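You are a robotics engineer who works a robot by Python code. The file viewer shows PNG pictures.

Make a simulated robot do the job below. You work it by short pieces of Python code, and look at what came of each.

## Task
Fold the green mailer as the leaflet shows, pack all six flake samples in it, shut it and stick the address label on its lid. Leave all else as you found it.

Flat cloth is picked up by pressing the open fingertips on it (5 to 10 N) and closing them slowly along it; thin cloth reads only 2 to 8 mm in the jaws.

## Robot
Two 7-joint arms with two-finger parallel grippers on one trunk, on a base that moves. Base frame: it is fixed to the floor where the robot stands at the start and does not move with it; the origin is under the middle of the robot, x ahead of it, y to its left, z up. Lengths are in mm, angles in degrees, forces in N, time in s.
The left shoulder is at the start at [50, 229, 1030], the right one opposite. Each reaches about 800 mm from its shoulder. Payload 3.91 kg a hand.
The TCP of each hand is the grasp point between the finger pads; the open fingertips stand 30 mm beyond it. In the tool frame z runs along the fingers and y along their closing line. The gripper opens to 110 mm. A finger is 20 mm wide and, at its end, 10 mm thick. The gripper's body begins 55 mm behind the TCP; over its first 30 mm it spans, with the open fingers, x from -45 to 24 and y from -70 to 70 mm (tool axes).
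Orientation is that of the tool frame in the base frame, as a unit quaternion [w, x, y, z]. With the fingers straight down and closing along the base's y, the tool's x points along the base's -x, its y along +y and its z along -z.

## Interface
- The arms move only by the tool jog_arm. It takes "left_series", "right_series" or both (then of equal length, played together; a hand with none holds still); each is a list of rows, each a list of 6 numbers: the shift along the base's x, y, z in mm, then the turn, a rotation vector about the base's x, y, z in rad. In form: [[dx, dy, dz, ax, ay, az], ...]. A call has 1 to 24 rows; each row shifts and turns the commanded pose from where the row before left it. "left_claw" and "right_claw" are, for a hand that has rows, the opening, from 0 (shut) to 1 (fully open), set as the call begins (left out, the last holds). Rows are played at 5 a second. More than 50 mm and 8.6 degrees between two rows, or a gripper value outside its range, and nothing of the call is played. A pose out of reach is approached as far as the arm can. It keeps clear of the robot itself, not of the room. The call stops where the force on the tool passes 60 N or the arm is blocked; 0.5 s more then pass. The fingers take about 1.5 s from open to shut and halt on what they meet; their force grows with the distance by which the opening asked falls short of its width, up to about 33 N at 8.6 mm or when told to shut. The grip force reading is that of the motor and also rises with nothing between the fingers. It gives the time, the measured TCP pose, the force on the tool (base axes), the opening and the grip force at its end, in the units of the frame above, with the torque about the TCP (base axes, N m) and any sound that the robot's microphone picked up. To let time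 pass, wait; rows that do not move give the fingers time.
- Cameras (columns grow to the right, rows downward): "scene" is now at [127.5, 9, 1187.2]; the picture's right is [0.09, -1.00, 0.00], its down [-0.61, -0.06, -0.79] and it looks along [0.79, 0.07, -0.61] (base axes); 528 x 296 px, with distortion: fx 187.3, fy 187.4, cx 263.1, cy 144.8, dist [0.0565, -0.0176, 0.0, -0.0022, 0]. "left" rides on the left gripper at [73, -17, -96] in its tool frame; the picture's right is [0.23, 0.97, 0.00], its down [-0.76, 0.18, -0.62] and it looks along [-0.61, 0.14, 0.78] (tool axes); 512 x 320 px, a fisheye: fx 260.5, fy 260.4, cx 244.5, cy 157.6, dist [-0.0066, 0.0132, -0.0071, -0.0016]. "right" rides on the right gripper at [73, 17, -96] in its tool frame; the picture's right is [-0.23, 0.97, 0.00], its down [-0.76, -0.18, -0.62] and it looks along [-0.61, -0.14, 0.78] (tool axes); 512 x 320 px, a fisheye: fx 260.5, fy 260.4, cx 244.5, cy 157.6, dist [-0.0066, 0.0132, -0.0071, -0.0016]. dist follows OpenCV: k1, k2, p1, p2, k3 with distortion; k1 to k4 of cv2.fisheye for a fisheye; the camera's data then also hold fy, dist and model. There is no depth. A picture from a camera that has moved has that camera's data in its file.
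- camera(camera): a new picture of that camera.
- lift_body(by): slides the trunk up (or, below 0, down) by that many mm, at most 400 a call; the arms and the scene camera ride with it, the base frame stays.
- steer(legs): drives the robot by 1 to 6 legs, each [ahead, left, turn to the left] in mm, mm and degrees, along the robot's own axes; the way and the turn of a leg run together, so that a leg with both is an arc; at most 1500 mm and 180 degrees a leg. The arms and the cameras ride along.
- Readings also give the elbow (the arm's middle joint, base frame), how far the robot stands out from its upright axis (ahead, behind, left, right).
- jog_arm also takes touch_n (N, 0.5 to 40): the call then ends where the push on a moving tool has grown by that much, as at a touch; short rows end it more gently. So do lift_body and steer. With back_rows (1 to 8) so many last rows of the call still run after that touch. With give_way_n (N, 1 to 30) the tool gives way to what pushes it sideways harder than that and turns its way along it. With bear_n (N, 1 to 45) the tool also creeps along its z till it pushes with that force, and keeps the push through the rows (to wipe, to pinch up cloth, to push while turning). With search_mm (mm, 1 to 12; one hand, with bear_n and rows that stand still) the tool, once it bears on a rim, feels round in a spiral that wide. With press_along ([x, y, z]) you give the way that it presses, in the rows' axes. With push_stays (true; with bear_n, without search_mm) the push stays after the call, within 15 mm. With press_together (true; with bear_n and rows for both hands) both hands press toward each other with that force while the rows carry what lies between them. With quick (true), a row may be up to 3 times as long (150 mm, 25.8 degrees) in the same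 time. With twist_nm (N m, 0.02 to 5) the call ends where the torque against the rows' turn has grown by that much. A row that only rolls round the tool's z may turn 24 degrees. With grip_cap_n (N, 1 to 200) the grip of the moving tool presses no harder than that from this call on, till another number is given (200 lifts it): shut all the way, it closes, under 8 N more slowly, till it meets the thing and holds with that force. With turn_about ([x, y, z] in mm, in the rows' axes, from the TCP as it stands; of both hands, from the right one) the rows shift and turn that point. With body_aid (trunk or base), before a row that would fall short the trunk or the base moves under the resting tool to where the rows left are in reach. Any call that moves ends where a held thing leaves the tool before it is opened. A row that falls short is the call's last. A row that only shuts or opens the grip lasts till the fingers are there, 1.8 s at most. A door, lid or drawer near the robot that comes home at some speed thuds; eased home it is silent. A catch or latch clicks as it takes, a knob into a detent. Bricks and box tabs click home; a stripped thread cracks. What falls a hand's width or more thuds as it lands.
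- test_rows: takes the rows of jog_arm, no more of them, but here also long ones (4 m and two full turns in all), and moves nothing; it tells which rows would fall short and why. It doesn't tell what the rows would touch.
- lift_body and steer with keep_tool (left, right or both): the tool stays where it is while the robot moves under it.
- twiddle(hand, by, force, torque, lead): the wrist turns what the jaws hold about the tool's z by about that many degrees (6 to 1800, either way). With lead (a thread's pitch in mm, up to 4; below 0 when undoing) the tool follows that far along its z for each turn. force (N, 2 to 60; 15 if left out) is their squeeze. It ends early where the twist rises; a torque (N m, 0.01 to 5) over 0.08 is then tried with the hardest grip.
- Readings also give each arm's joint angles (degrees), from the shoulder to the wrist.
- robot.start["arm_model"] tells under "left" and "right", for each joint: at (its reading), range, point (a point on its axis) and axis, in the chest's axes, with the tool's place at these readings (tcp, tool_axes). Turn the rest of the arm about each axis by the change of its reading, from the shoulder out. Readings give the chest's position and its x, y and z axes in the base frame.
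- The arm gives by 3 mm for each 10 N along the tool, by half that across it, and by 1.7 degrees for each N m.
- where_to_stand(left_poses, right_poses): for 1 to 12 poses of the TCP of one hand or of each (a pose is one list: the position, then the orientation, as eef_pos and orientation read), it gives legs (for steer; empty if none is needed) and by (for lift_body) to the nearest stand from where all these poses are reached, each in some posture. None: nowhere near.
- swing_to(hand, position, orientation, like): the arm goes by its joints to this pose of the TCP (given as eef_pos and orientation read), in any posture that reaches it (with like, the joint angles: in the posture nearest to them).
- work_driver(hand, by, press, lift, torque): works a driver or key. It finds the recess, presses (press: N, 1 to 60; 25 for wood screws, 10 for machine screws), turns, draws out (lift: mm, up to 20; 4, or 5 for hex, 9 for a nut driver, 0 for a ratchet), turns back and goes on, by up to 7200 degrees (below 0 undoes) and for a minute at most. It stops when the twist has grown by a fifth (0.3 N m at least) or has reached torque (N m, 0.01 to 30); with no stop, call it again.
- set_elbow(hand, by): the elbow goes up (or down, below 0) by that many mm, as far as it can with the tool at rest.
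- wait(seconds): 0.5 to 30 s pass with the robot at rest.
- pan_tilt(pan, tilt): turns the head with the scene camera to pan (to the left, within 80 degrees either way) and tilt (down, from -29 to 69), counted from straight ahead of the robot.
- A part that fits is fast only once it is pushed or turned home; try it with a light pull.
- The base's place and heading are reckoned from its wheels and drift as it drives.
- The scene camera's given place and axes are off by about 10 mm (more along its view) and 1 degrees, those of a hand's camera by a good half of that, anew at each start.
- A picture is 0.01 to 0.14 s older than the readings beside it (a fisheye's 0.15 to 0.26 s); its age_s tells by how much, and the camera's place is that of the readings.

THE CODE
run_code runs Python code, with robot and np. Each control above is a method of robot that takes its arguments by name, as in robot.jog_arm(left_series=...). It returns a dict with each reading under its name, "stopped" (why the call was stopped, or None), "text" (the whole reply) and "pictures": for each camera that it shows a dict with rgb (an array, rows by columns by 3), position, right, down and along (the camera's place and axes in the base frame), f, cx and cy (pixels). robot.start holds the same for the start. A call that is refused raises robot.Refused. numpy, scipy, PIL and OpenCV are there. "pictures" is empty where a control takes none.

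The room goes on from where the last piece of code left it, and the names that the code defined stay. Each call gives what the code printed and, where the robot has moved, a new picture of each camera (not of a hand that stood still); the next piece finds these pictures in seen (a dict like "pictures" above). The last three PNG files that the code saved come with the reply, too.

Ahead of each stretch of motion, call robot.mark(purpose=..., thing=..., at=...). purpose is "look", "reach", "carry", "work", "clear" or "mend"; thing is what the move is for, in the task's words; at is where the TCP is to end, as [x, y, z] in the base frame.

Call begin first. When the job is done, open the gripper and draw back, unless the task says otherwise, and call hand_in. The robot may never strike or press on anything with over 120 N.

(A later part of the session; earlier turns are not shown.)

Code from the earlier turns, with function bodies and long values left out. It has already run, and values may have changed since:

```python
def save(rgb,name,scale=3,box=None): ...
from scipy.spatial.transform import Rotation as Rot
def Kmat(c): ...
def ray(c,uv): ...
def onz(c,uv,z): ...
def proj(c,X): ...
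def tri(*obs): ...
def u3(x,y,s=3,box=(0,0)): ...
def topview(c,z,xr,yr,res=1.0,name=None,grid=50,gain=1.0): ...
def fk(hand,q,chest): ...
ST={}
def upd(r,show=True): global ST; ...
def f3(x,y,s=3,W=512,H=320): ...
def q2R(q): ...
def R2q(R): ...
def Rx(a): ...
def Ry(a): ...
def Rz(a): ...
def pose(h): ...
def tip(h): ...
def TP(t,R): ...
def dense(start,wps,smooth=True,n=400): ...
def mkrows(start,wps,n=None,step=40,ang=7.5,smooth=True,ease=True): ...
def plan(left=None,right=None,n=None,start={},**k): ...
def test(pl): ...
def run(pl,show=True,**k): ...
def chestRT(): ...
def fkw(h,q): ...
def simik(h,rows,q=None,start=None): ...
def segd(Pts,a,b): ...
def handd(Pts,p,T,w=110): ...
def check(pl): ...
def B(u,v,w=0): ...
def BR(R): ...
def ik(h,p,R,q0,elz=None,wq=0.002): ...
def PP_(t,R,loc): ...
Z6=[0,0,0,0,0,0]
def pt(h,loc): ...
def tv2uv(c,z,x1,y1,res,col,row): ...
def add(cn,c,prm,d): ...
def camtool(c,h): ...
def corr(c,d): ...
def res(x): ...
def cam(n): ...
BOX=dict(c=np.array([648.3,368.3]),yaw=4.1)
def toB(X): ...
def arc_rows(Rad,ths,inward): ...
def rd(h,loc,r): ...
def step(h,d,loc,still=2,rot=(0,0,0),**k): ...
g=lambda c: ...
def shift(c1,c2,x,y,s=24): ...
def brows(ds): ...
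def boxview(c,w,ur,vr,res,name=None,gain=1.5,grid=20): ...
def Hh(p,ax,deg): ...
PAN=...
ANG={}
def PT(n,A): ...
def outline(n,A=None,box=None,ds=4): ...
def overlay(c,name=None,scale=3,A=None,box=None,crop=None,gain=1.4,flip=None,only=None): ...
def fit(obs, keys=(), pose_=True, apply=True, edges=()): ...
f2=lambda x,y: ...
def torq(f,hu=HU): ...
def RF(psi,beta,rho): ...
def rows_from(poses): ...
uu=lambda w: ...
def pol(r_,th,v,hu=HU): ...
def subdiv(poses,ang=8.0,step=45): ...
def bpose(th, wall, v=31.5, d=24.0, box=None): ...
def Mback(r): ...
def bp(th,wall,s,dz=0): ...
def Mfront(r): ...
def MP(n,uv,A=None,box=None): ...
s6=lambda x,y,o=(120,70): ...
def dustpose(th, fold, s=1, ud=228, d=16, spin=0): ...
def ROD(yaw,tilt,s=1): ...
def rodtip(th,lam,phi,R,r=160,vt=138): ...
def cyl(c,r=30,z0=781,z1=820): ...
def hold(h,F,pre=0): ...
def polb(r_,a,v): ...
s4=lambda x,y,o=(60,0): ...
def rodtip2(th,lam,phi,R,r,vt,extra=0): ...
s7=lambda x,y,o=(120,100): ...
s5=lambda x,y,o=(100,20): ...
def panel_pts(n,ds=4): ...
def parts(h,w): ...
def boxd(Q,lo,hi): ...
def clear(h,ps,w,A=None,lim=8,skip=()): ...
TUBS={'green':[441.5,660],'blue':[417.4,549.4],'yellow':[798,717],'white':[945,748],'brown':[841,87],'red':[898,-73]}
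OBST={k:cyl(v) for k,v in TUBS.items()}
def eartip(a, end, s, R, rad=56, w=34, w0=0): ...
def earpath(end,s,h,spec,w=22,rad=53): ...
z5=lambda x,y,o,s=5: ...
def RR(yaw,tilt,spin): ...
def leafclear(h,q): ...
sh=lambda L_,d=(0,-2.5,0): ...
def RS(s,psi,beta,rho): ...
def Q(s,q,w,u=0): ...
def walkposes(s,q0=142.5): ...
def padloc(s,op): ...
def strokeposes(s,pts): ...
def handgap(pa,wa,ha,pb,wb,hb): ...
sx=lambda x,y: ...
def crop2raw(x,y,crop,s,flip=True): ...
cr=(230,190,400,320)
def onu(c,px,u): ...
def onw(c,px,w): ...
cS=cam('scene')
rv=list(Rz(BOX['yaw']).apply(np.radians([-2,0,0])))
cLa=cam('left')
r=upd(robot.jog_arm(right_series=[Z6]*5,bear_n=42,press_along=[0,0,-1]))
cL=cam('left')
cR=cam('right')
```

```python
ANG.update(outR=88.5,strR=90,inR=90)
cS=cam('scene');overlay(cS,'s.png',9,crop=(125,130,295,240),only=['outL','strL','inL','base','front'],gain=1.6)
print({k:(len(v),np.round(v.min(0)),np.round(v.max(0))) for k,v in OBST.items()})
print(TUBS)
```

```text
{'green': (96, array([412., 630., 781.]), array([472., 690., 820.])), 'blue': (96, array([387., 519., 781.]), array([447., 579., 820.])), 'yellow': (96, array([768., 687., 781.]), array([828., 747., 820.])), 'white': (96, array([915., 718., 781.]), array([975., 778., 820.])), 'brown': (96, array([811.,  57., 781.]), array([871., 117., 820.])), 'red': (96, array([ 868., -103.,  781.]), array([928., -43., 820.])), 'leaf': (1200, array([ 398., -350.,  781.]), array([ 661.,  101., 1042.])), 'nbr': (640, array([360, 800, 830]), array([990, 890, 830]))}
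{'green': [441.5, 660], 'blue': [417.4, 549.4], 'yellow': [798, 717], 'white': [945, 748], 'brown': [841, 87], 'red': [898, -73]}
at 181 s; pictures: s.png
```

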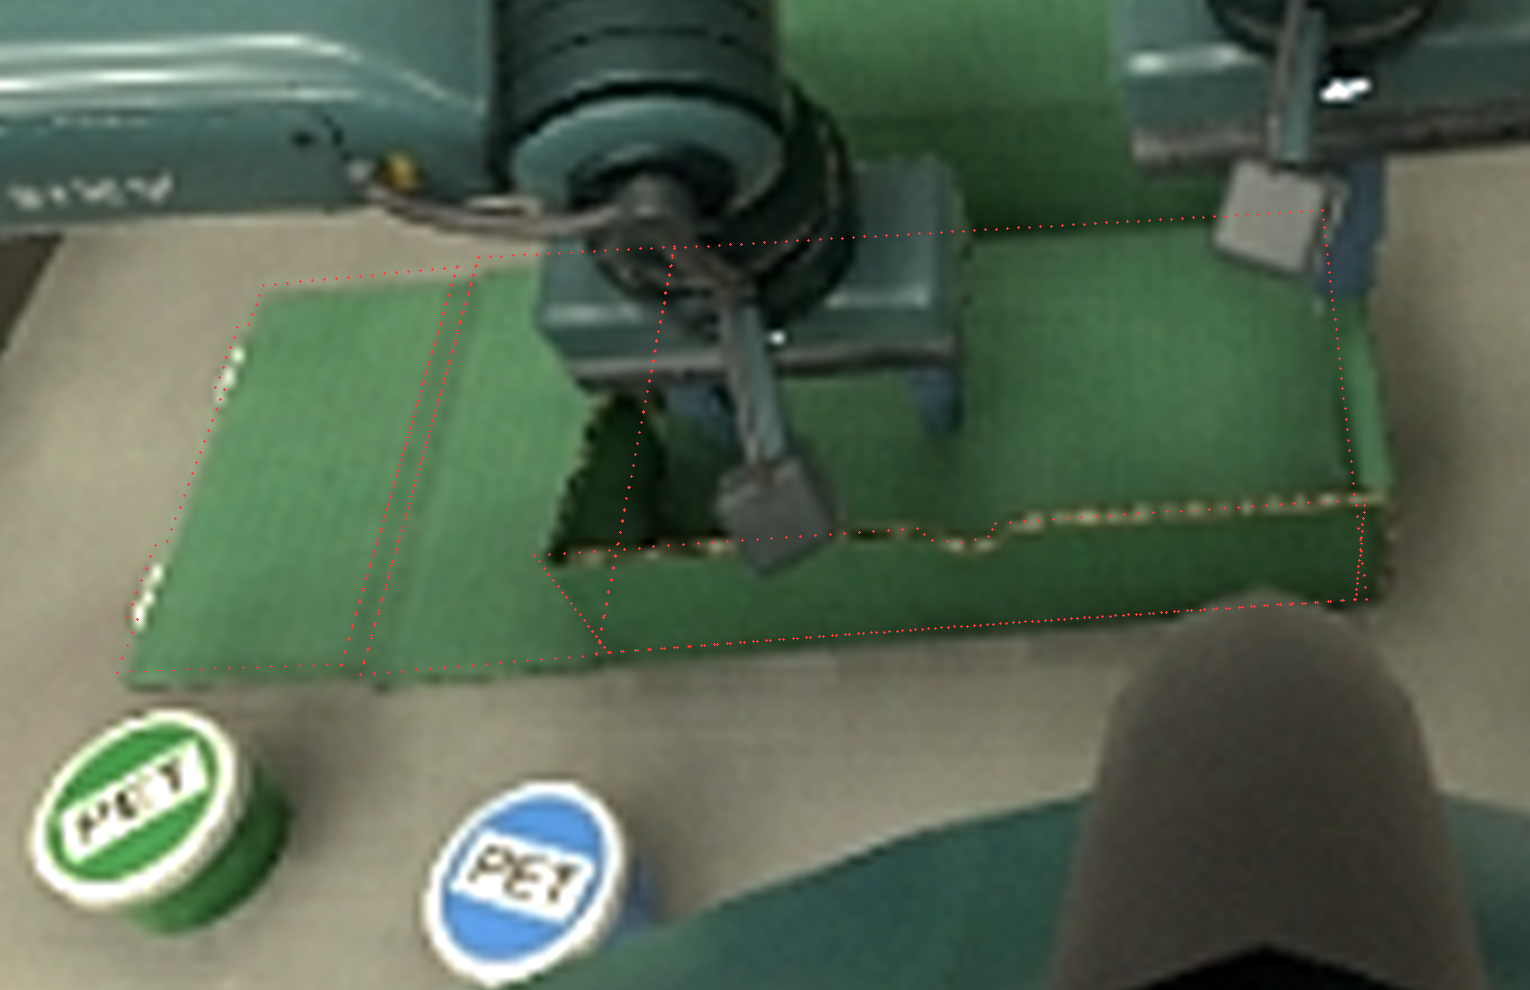

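```python
BOX['c']=BOX['c']+Rz(BOX['yaw']).apply([-1.5,-2.7,0])[:2]
def cmd(h):
    p,R=pose(h);f=np.array(ST.get(h+'_mean force',ST[h+'_force']),float);f2_=np.array(ST[h+'_force'],float)
    return (p-np.r_[0.45*f[:2],0.3*f2_[2]],R)
cAL=np.array([-9.5,54.9,30])
WL=walkposes(1)
Rh=RS(-1,0,0,8)
tl=toB(tip('left'));tr=toB(tip('right'));print(tl,tr)
L1=[TP(B(tl[0],tl[1]+3,50),pose('left')[1]),TP(B(0,tl[1]+18,92),pose('left')[1])]
L2=[TP(B(-3,130,100),RS(1,2,0,6)),TP(B(-4,200,80),RS(1,5,1,3)),PP_(Q(1,149,30,8),RS(1,7,2.4,0),cAL),PP_(Q(1,148,6,8),RS(1,7,2.4,0),cAL)]
R1=[TP(B(0,-112,84),RS(-1,0,-2,2)),TP(B(0,-95,88),RS(-1,0,-1,4))]
R2=[TP(B(0,-62,78),RS(-1,0,0,7)),TP(B(0,-52,45),Rh),TP(B(0,-51,11),Rh)]
pl1=plan(left=L1,right=R1,n=4,start={'left':cmd('left'),'right':cmd('right')})
pl2=plan(left=L2,right=R2,n=10,start={'left':L1[-1],'right':R1[-1]})
plA={k:pl1[k]+pl2[k] for k in pl1}
def trace(pl,ops,start={},skip=()):
    cur={k.split('_')[0]:(start.get(k.split('_')[0]) or pose(k.split('_')[0])) for k in pl}
    for i in range(len(next(iter(pl.values())))):
        s=''
        for h in cur:
            row=pl[h+'_series'][i];cur[h]=(cur[h][0]+row[:3],Rot.from_rotvec(row[3:])*cur[h][1]);op=ops[h](i) if callable(ops[h]) else ops[h]
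            s+=f" {h[0]} {toB(cur[h][0]+cur[h][1].apply([0,0,30])).round(0)} {clear(h,cur[h],op,skip=skip)}"
        o={h:(cur.get(h) or pose(h),(ops[h](i) if callable(ops[h]) else ops[h]) if h in ops else ST[h+'_gripper_width']) for h in ('left','right')}
        print(i,s,handgap(*o['left'],'left',*o['right'],'right')[0])
trace(plA,{'left':lambda i:min(110,59+14.7*max(0,i-3)),'right':lambda i:min(59,14.7*max(0,i-3))},{'left':cmd('left'),'right':cmd('right')})
check(plA)
```

```text
[ 3.06432782 55.09577174  3.96527646] [   2.36581793 -113.79042903   70.24112406]
0  l [ 3. 55. 13.] [] r [   3. -113.   65.] ['tip+/ebR:6', 'tip+/outR:7', 'tip+/strR:1', 'tip+/inR:0', 'tip-/ebR:5', 'tip-/outR:-3', 'tip-/strR:-5', 'tip-/inR:-4'] 23
1  l [ 3. 58. 46.] [] r [   1. -112.   80.] ['tip+/strR:7', 'tip+/inR:7', 'tip-/outR:7', 'tip-/strR:6', 'tip-/inR:6'] 25
2  l [ 2. 66. 77.] [] r [  -0. -103.   87.] [] 25
3  l [ 0. 73. 92.] [] r [  0. -95.  88.] [] 25
4  l [-1. 84. 95.] [] r [ -0. -89.  88.] [] 31
5  l [ -2. 107.  99.] [] r [ -0. -78.  86.] [] 43
6  l [ -3. 130. 100.] [] r [ -0. -67.  81.] [] 56
7  l [ -3. 153.  98.] [] r [ -0. -59.  73.] [] 71
8  l [ -3. 175.  93.] [] r [ -0. -55.  63.] [] 89
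9  l [ -4. 196.  83.] [] r [ -0. -53.  51.] [] 108
10  l [ -6. 209.  65.] [] r [ -0. -52.  40.] [] 120
11  l [ -8. 214.  43.] [] r [ -0. -51.  28.] [] 126
12  l [ -8. 215.  20.] [] r [ -0. -51.  17.] [] 127
13  l [ -8. 214.   8.] ['tip+/inL:5', 'tip+/table:6', 'tip-/outL:7'] r [ -0. -51.  11.] ['tip+/base:6', 'tip-/base:6'] 126
left q_end [  72.   67.  -95.  111. -103.   71. -137.] maxerr 0.001 elbow [ 349.  863. 1112.] leaflet clear (arm,hand) [392 337]
right q_end [ 65.  10. -88.  94.  58. -89.  80.] maxerr 0.001 elbow [ 491.   93. 1031.] leaflet clear (arm,hand) [ 86 187]
14 rows: every row is in reach
at 181 s; pictures: scene
```

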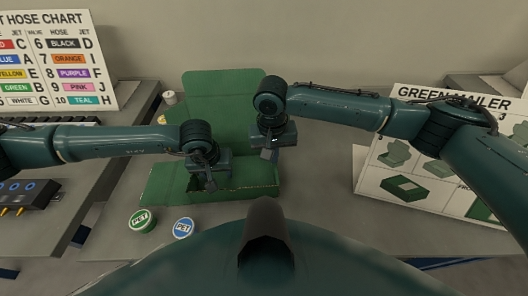

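```python
robot.mark(purpose='reach',thing='left side flap of the green mailer (right hand holds the floor)',at=[float(x) for x in L2[-1][0]])
r=run(pl1,show=False)
if not r['stopped']:
    r=run(pl2,left_claw=1.0,right_claw=59/110)
rd('left',cAL,r);rd('right',[0,0,30],r)
hold('right',22)
cL=cam('left');overlay(cL,'l.png',3)
cR=cam('right');overlay(cR,'r.png',3,gain=2)
cS=cam('scene');overlay(cS,'s.png',5,crop=(110,60,350,240))
```

```text
t 186.3 stopped None
  left [554.7, 657.6, 813.8] [-0.009, 0.032, 0.999, -0.019] F [-0.2, 1.0, 0.5] w 110.1 g 0.1 q [71.0, 66.3, -96.4, 110.6, -103.8, 69.8, -136.6] el [353.1, 861.7, 1109.9]
  right [570.4, 388.1, 813.3] [0.068, -0.028, 0.997, 0.0] F [0.7, -0.7, 2.1] w 59.3 g 0.1 q [64.1, 9.9, -89.2, 93.6, 56.5, -86.9, 80.7] el [494.1, 90.9, 1023.5]
  base [168.9, 360.7, -0.6] chest [166.6, 358.5, 1156.9]
  >> left joints allow a turn about the tool's z of: [30.0, -310.0]
  >> right joints allow a turn about the tool's z of: [130.0, -260.0]
left pt [  8.65 268.13   0.85] F(box) [-0.1  1.   0.5] 
right pt [ -2.05 -54.18   2.88] F(box) [ 0.7 -0.7  2.1] 
right pt [ -2.05 -54.24   2.98] F(box) [-0.2 -0.9  1.6] stop
right pt [ -2.42 -53.9    2.59] F(box) [ 0.1 -3.3 14.9] 
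[-0.9, -4.0, 21.7] [0.05, 0.14, 0.01]
at 188 s; pictures: scene, right, left, l.png, r.png, s.png
```

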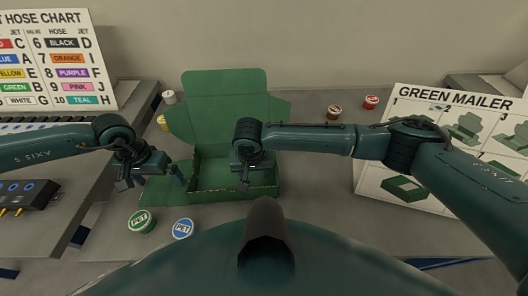

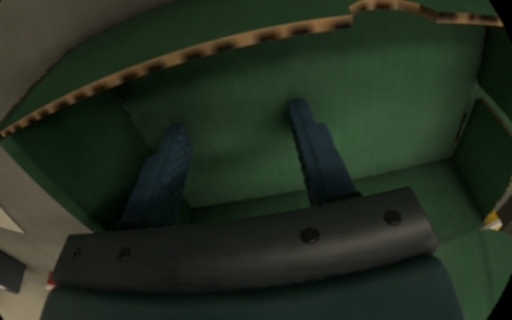

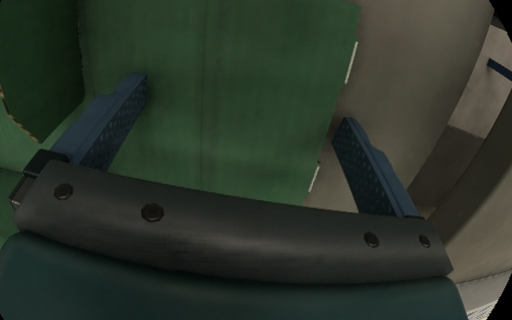

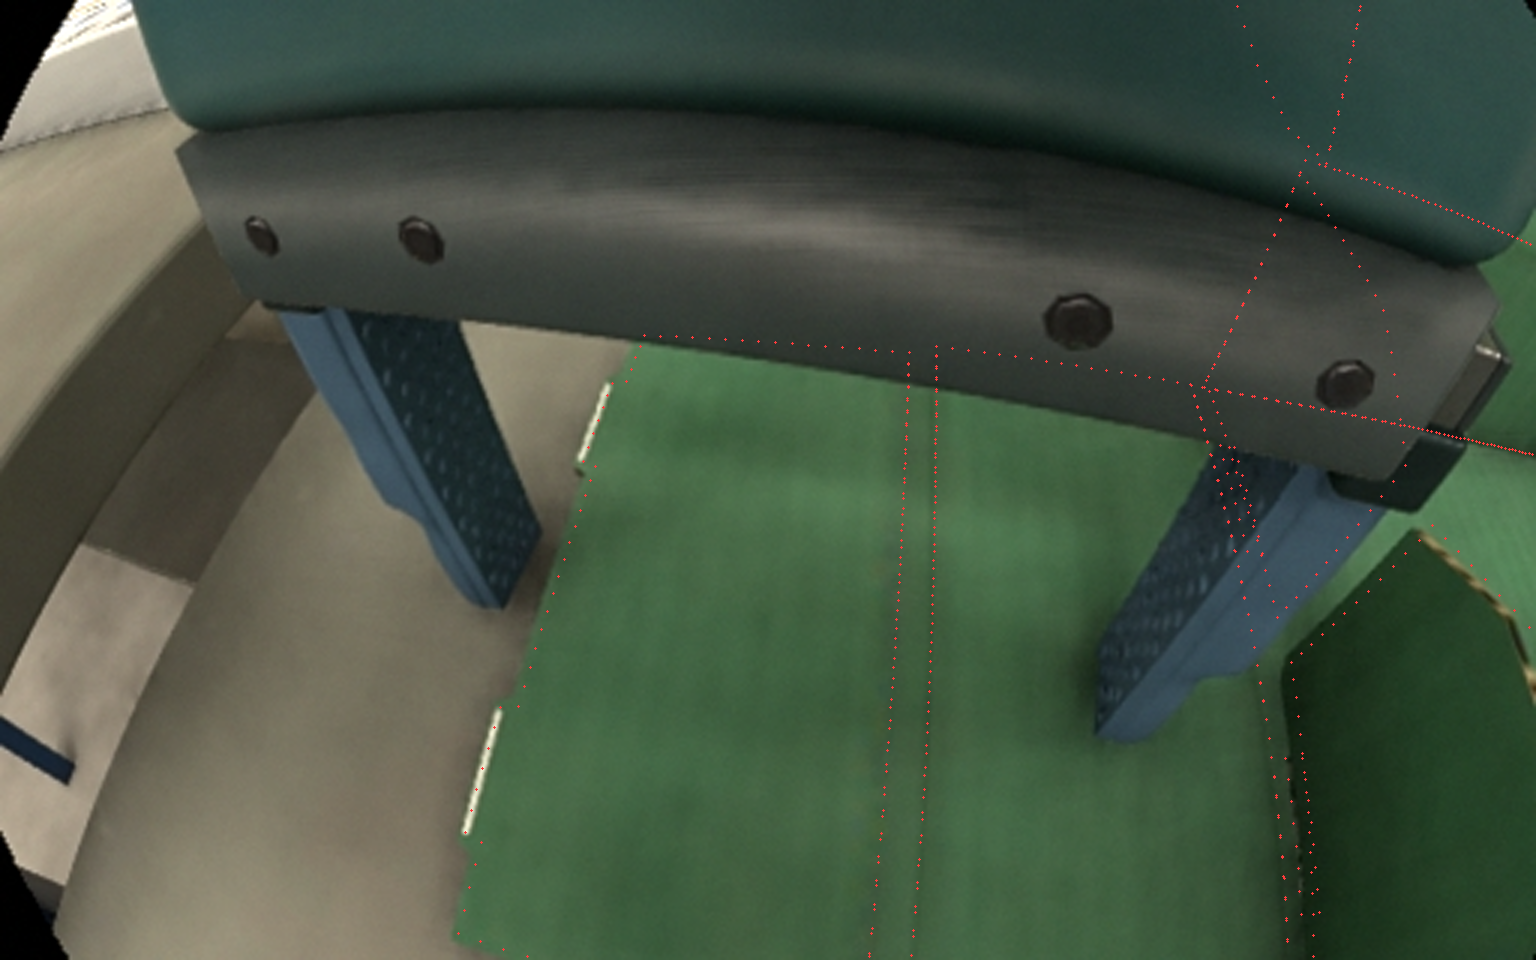

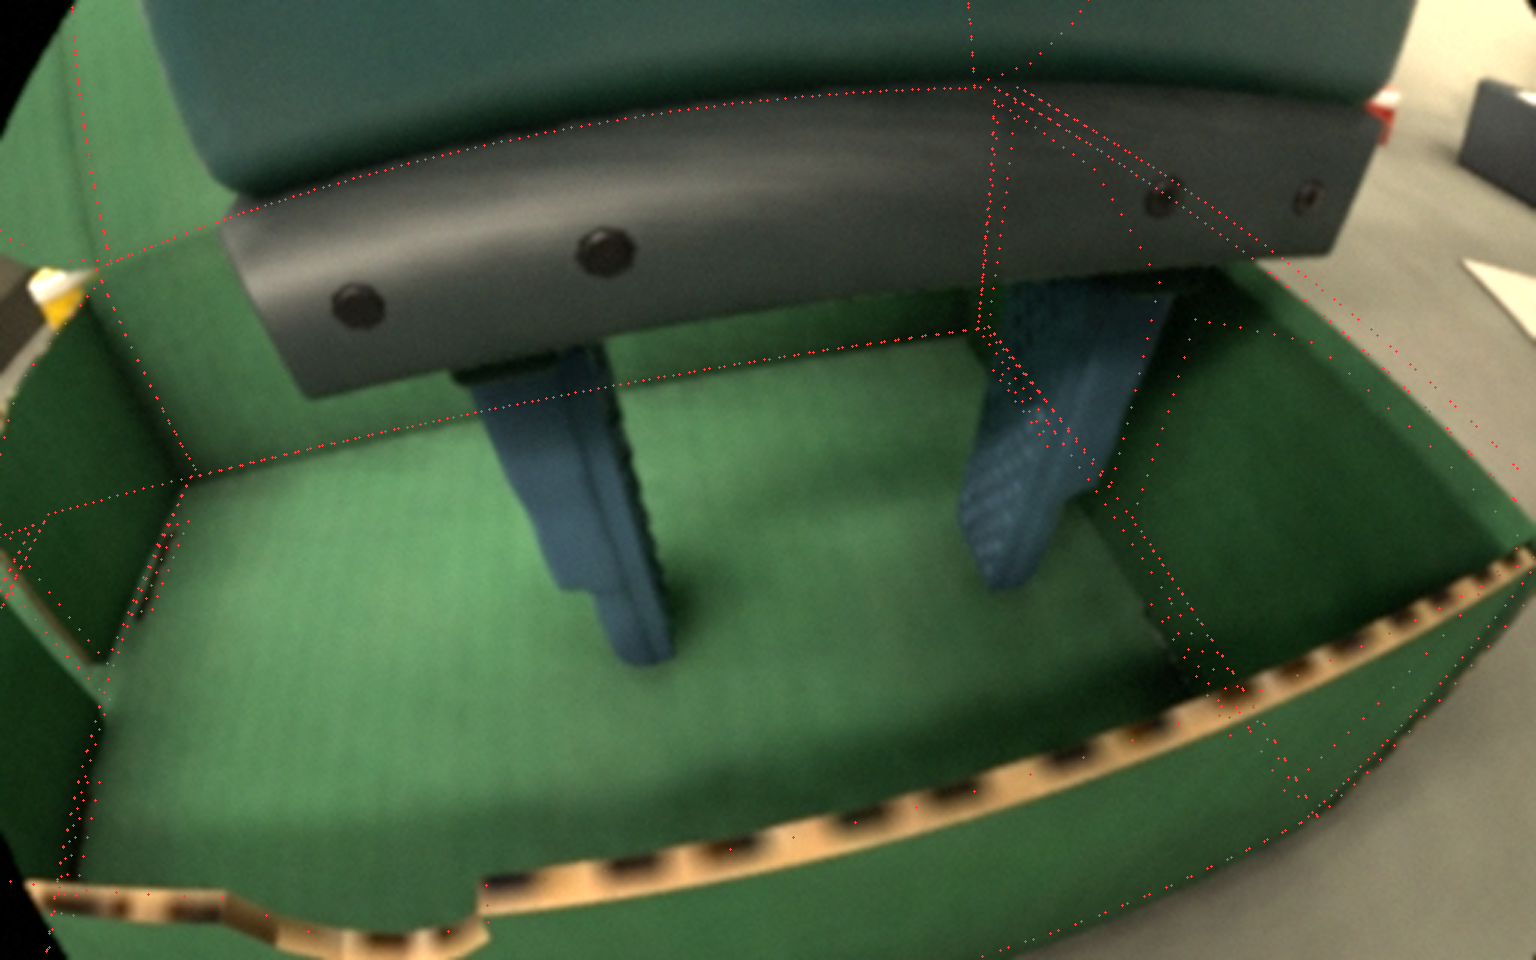

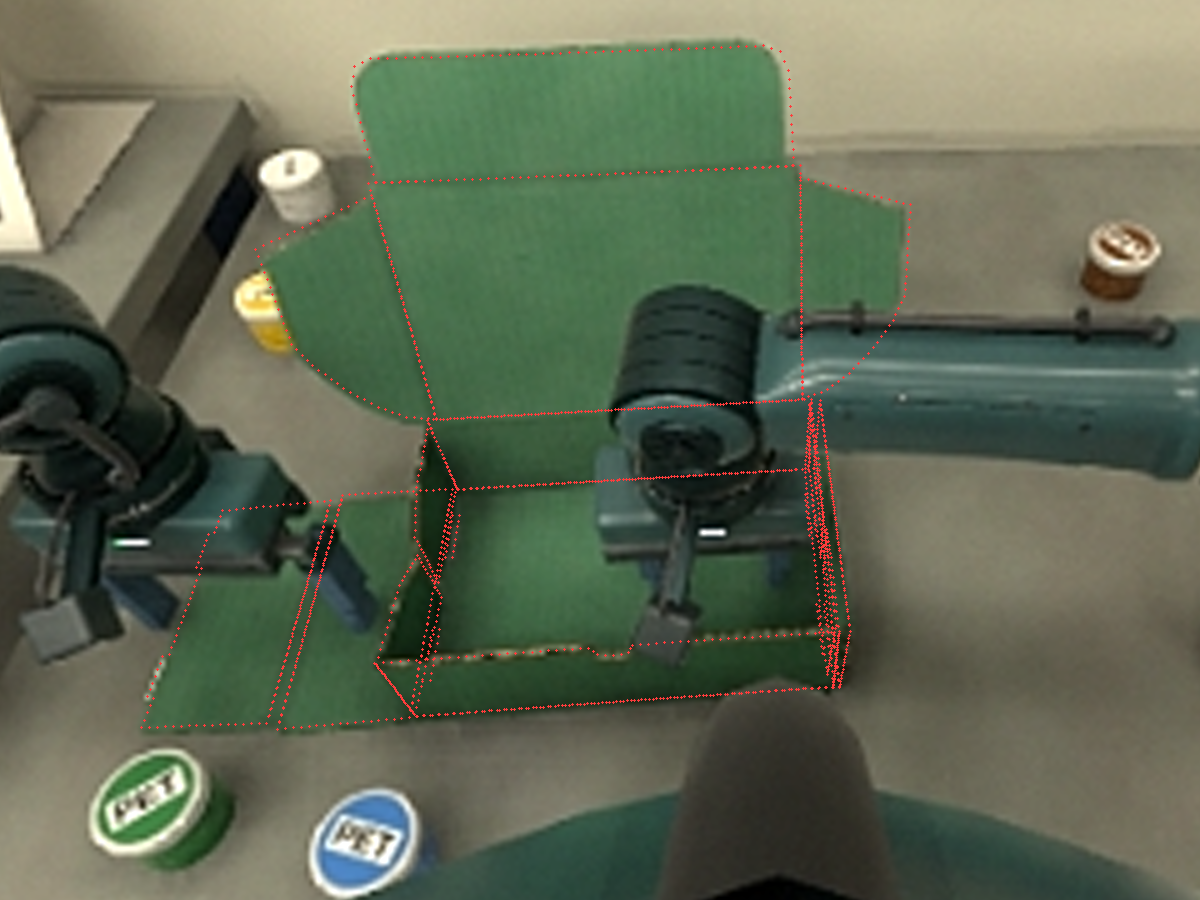

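```python
robot.mark(purpose='work',thing='fold the left side wall of the green mailer',at=[float(x) for x in B(0,119,110)])
r=upd(robot.jog_arm(left_series=brows([[0,-2,-0.45]]*3)+[Z6]*2),False);rd('left',cAL,r)
cL=cam('left');overlay(cL,'l.png',3)
rowsW=rows_from(subdiv(walkposes(1)))
def S1(s):
    return [(134,30,0,-6,22,17,110),(122,52,0,-3,25,14,110),(103,75,0,0,25,10,110),(77,93,0,0,25,9,110),(48,102,0,0,25,8,110)]
P=subdiv(walkposes(1))+subdiv([walkposes(1)[-1]]+strokeposes(1,S1(1)),step=18)[1:]
plw={'left_series':rows_from(P)}
trace(plw,{'left':110},{'left':P[0]},skip=('outL','strL','inL'))
check(plw)
```

```text
left pt [  9.08 263.79  -1.01] F(box) [0.2 2.3 1.4] 
0  l [ -8. 208.   4.] ['tip+/table:2', 'tip-/table:7'] 123
1  l [ -8. 208.   9.] ['tip+/table:5'] 124
2  l [ -8. 208.  14.] ['tip+/table:8'] 125
3  l [ -8. 207.  18.] [] 125
4  l [ -6. 206.  21.] [] 125
5  l [ -1. 204.  25.] [] 124
6  l [  4. 206.  30.] [] 125
7  l [  6. 207.  37.] [] 128
8  l [  5. 203.  51.] [] 126
9  l [  4. 197.  63.] [] 120
10  l [  3. 192.  75.] [] 115
11  l [  1. 182.  87.] [] 106
12  l [  0. 173.  98.] [] 97
13  l [  0. 160. 107.] [] 84
14  l [ -0. 147. 116.] [] 71
15  l [  0. 132. 121.] [] 56
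16  l [  0. 118. 125.] [] 42
left q_end [  78.   71.  -87.  122.  -89.   61. -126.] maxerr 0.001 elbow [ 335.  873. 1133.] leaflet clear (arm,hand) [547 440]
17 rows: every row is in reach
at 189 s; pictures: scene, left, l.png
```

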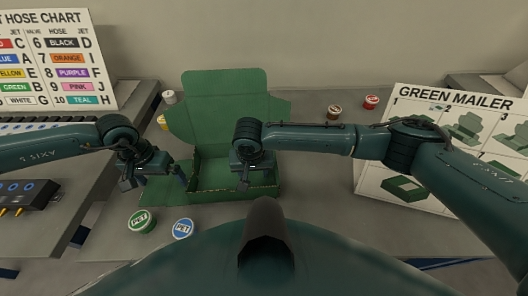

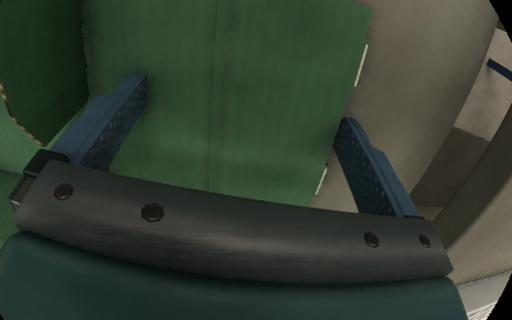

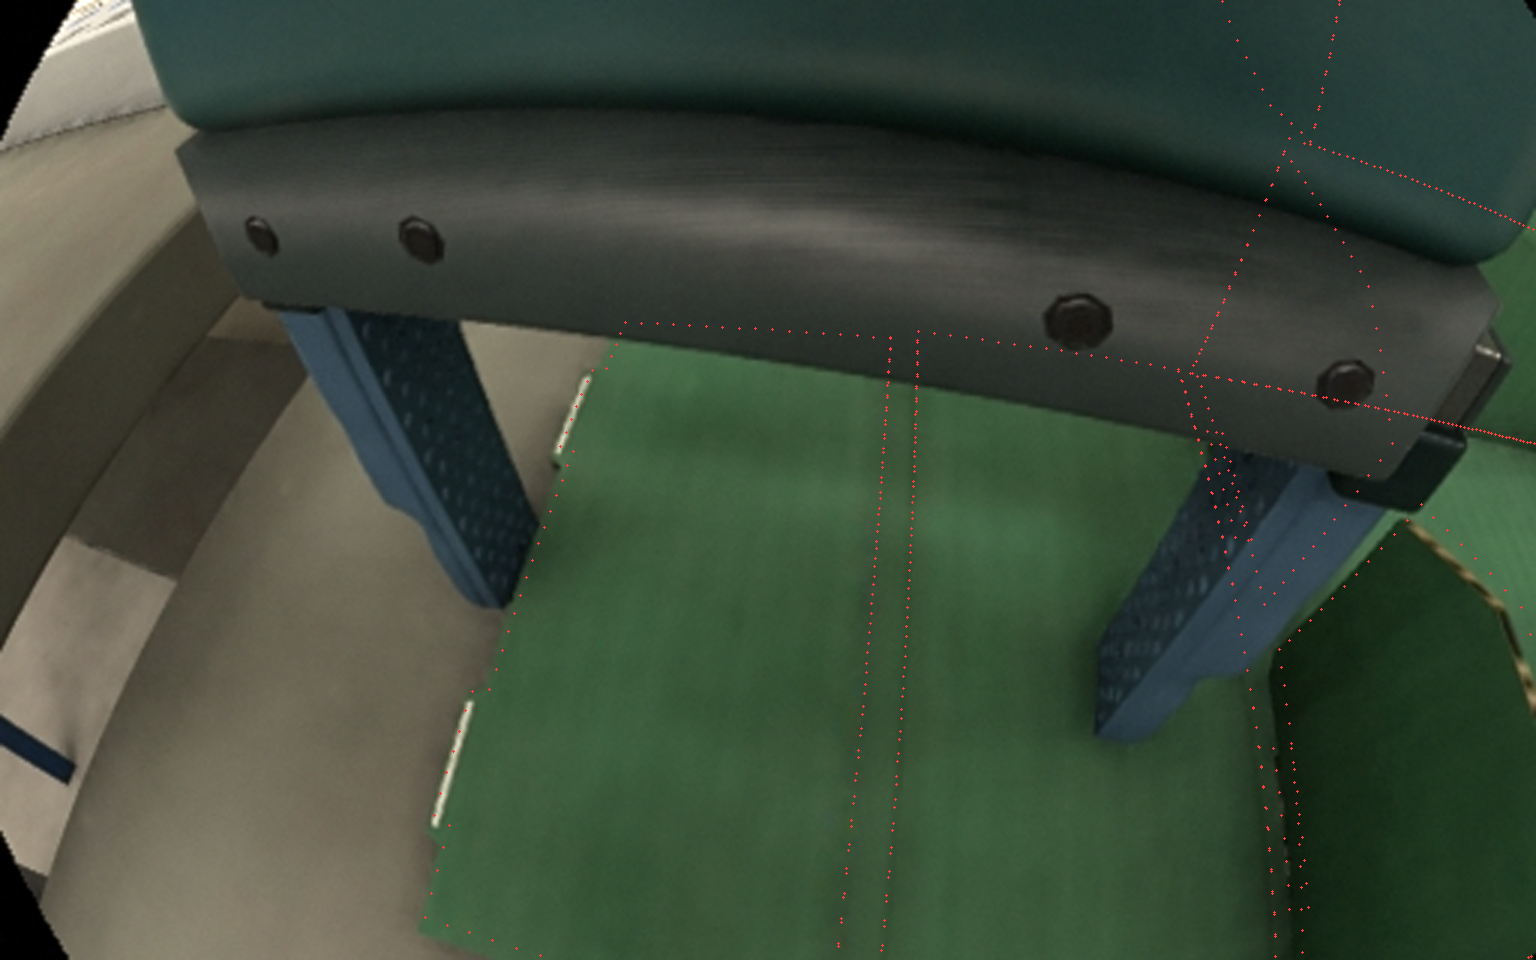

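```python
f=step('left',[0,-3.7,-0.7],cAL)
if 5.5<f[1]<11:
    r=run({'left_series':rowsW+[Z6]});rd('left',cAL,r)
    cBL=np.array([9.5,54.9,23.5]);print(toB(pt('left',cBL)))
cL=cam('left');overlay(cL,'l.png',3,A=dict(ANG,inL=24))
```

```text
left pt [  8.5  262.81  -0.58] F(box) [0.3 7.8 1.5] 
t 191.9 stopped None
  left [557.8, 657.0, 844.4] [0.172, -0.118, 0.969, -0.134] F [0.6, 6.6, 1.0] w 110.1 g 0.3 q [65.3, 80.6, -92.8, 123.4, -118.4, 46.0, -114.3] el [283.6, 888.5, 1126.5]
  right [570.0, 388.3, 813.0] [0.069, -0.027, 0.997, 0.001] F [-0.2, -5.7, 21.3] w 59.1 g 0.0 q [63.8, 9.9, -89.0, 93.5, 56.1, -86.9, 80.6] el [493.2, 92.3, 1019.9]
  base [168.8, 360.7, -0.7] chest [165.3, 358.1, 1155.9]
  >> right_still pressing with: 22
  >> left joints allow a turn about the tool's z of: [60.0, -290.0]
left pt [  8.6  261.94  22.94] F(box) [1.  6.6 1. ] 
[-11.29724169 259.26064183  23.08979624]
at 192 s; pictures: scene, left, l.png
```

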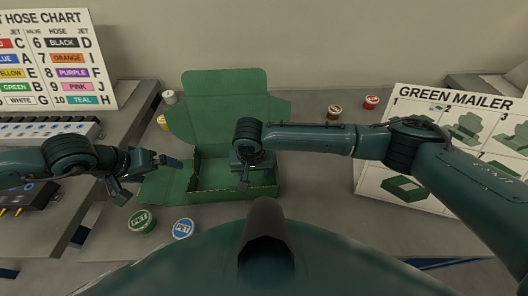

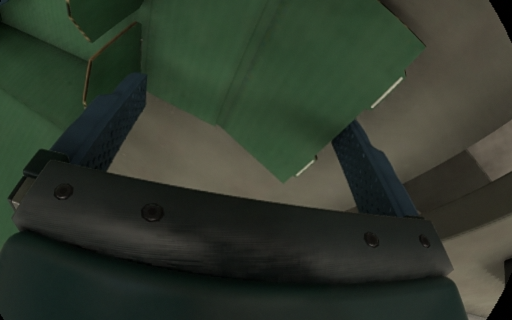

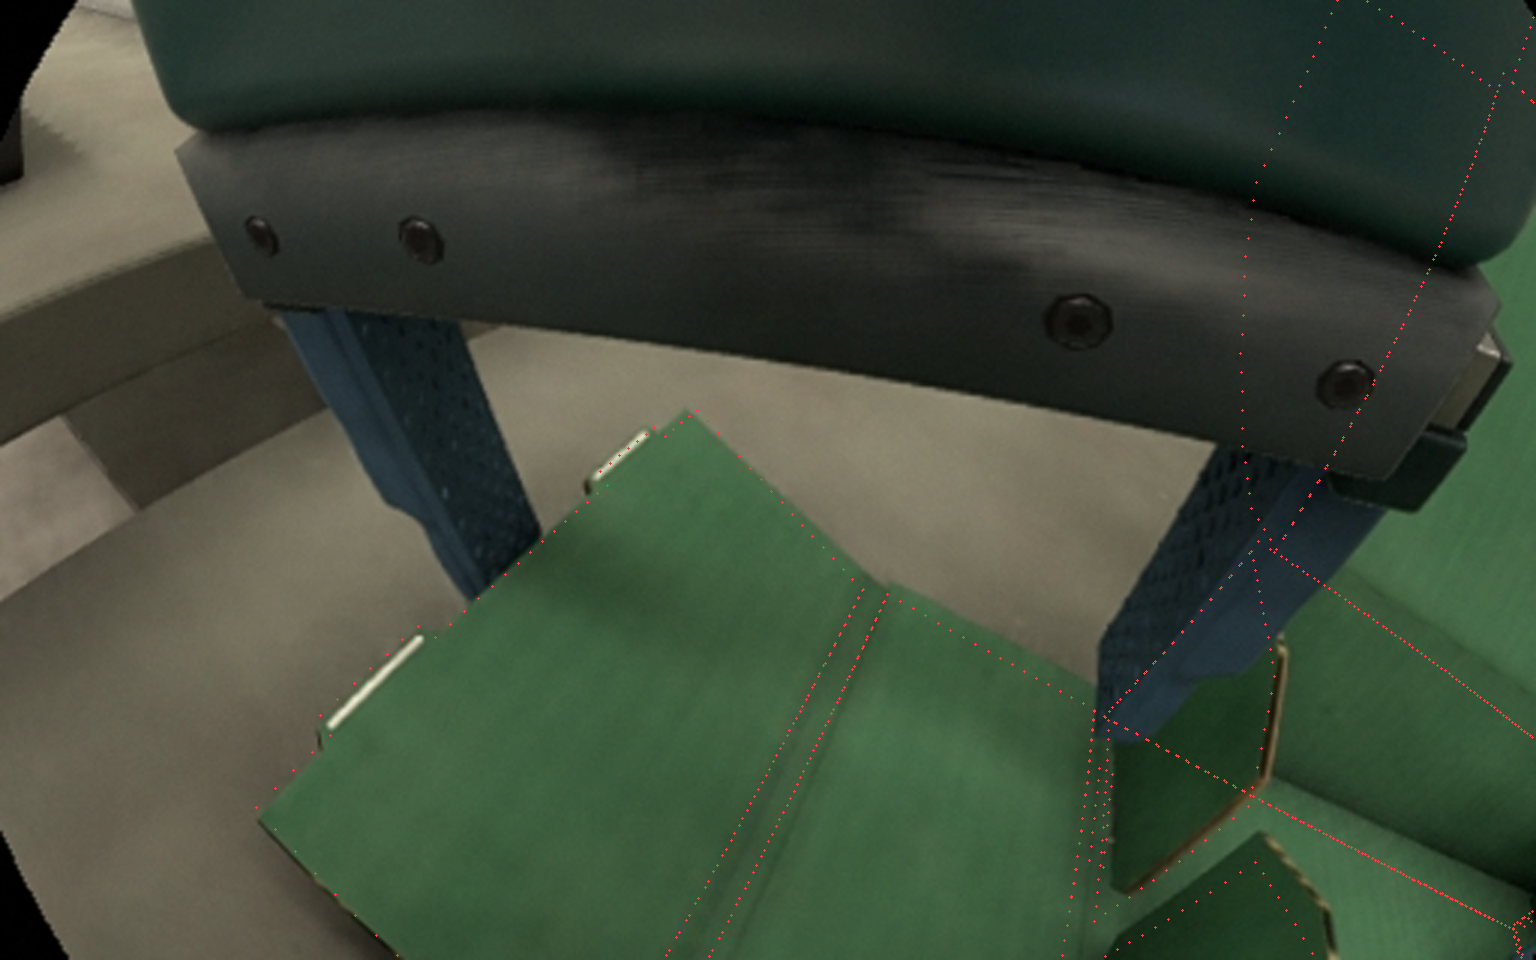

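```python
cS=cam('scene');cR=cam('right')
for d in (15,20,25,30):
    X=np.array([toB(MP('dustL',p_,dict(ANG,dustL=d))) for p_ in PAN['dustL'][3][:7]])
    print(d,X.round(0).tolist())
overlay(cS,'s.png',12,crop=(150,85,220,160),only=['dustL','lid','back'])
overlay(cR,'r.png',6,crop=(0,0,120,200),only=['dustL','lid','back'],gain=1.8)
overlay(cL,'l.png',6,crop=(390,0,512,260),only=['dustL','lid','back'],gain=1.8)
```

```text
15 [[79.0, 110.0, 72.0], [77.0, 125.0, 78.0], [77.0, 138.0, 90.0], [78.0, 152.0, 107.0], [80.0, 162.0, 125.0], [83.0, 168.0, 140.0], [98.0, 168.0, 193.0]]
20 [[79.0, 110.0, 72.0], [76.0, 125.0, 78.0], [74.0, 137.0, 90.0], [74.0, 150.0, 108.0], [76.0, 161.0, 126.0], [78.0, 166.0, 141.0], [93.0, 166.0, 194.0]]
25 [[79.0, 110.0, 72.0], [74.0, 125.0, 79.0], [72.0, 136.0, 91.0], [71.0, 149.0, 109.0], [72.0, 159.0, 127.0], [73.0, 164.0, 143.0], [88.0, 164.0, 195.0]]
30 [[79.0, 110.0, 72.0], [73.0, 124.0, 79.0], [70.0, 135.0, 92.0], [68.0, 147.0, 110.0], [68.0, 157.0, 129.0], [69.0, 162.0, 144.0], [84.0, 162.0, 197.0]]
at 192 s; pictures: s.png, r.png, l.png
```

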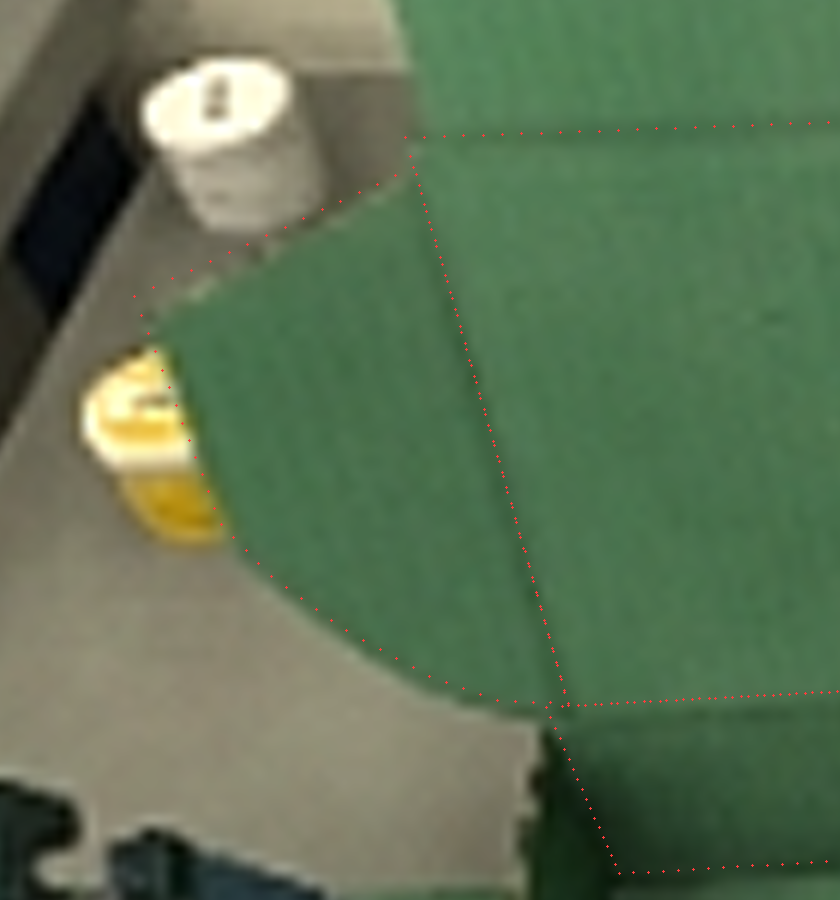

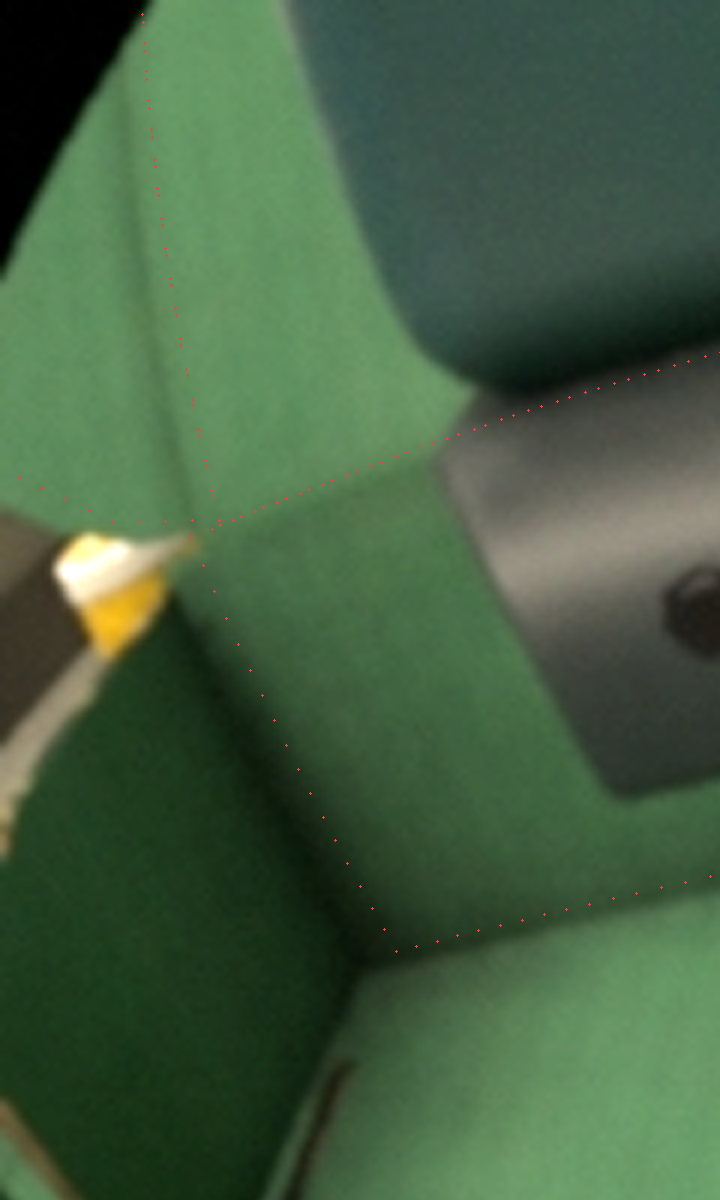

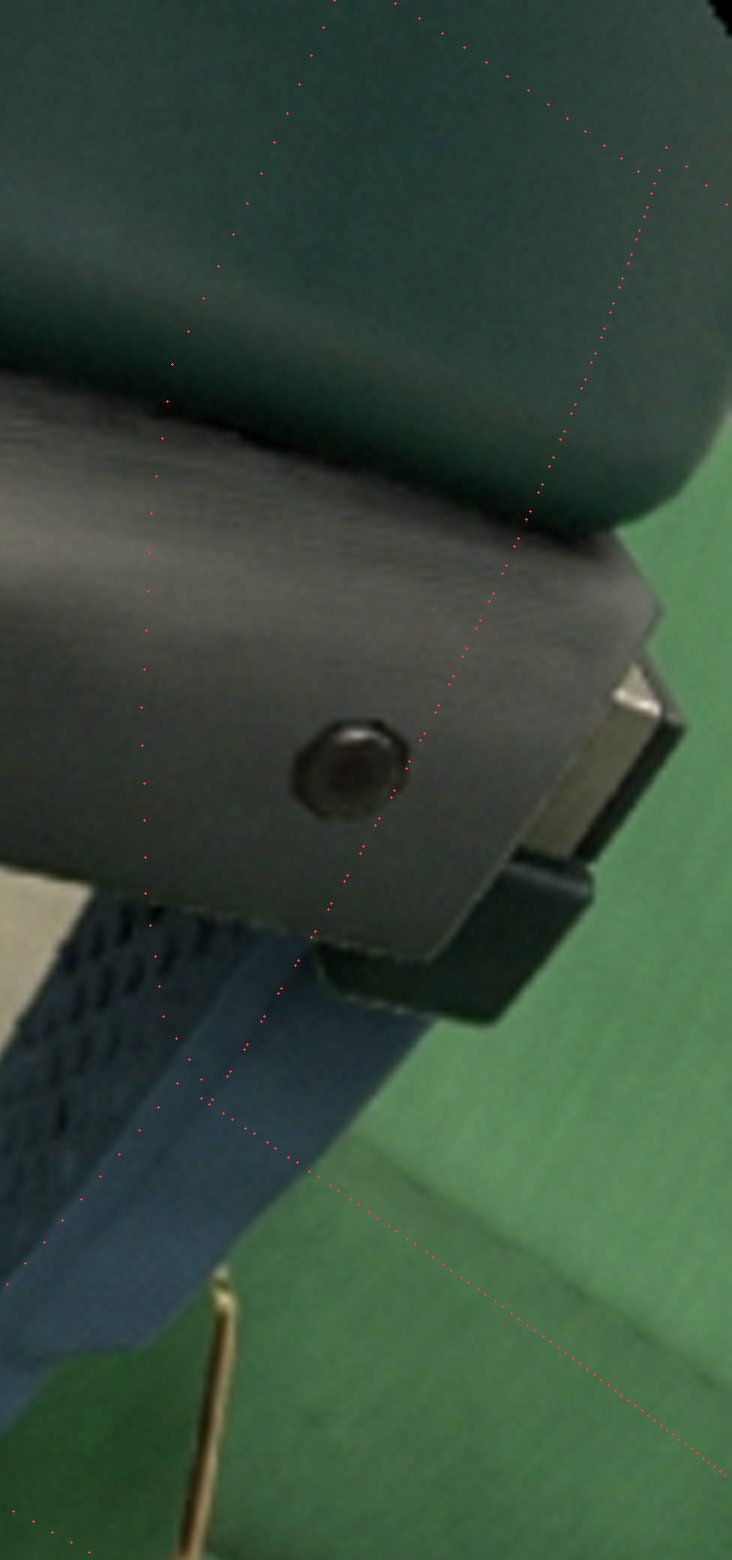

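```python
P=[pose('left')]+strokeposes(1,S1(1)[:4]+[(64,98,0,0,25,8,110)])
pl={'left_series':rows_from(subdiv(P,step=18))}
r=run(pl);rd('left',padloc(1,110),r)
A_=dict(ANG,outL=48,strL=13,inL=13)
cL=cam('left');overlay(cL,'l.png',3,A=A_)
cS=cam('scene');overlay(cS,'s.png',10,crop=(140,85,230,210),A=A_)
cR=cam('right');overlay(cR,'r.png',6,crop=(0,0,120,200),A=A_,gain=1.8)
```

```text
t 193.9 stopped None
  left [562.5, 582.6, 929.2] [0.07, -0.048, 0.973, -0.215] F [0.4, 2.6, -0.2] w 110.1 g 0.2 q [75.4, 73.3, -85.8, 122.4, -89.0, 59.5, -127.6] el [327.9, 878.5, 1133.3]
  right [570.0, 388.3, 812.9] [0.07, -0.027, 0.997, 0.001] F [-0.8, -6.2, 23.2] w 58.9 g 0.1 q [63.5, 9.8, -89.2, 93.2, 55.8, -86.5, 80.5] el [488.9, 96.1, 1020.4]
  base [168.8, 360.7, -0.7] chest [165.5, 357.9, 1159.1]
  >> right_still pressing with: 22
  >> left joints allow a turn about the tool's z of: [40.0, -300.0]
left pt [  0.2  177.76  98.19] F(box) [ 0.5  2.6 -0.2]
at 194 s; pictures: scene, left, l.png, s.png, r.png
```

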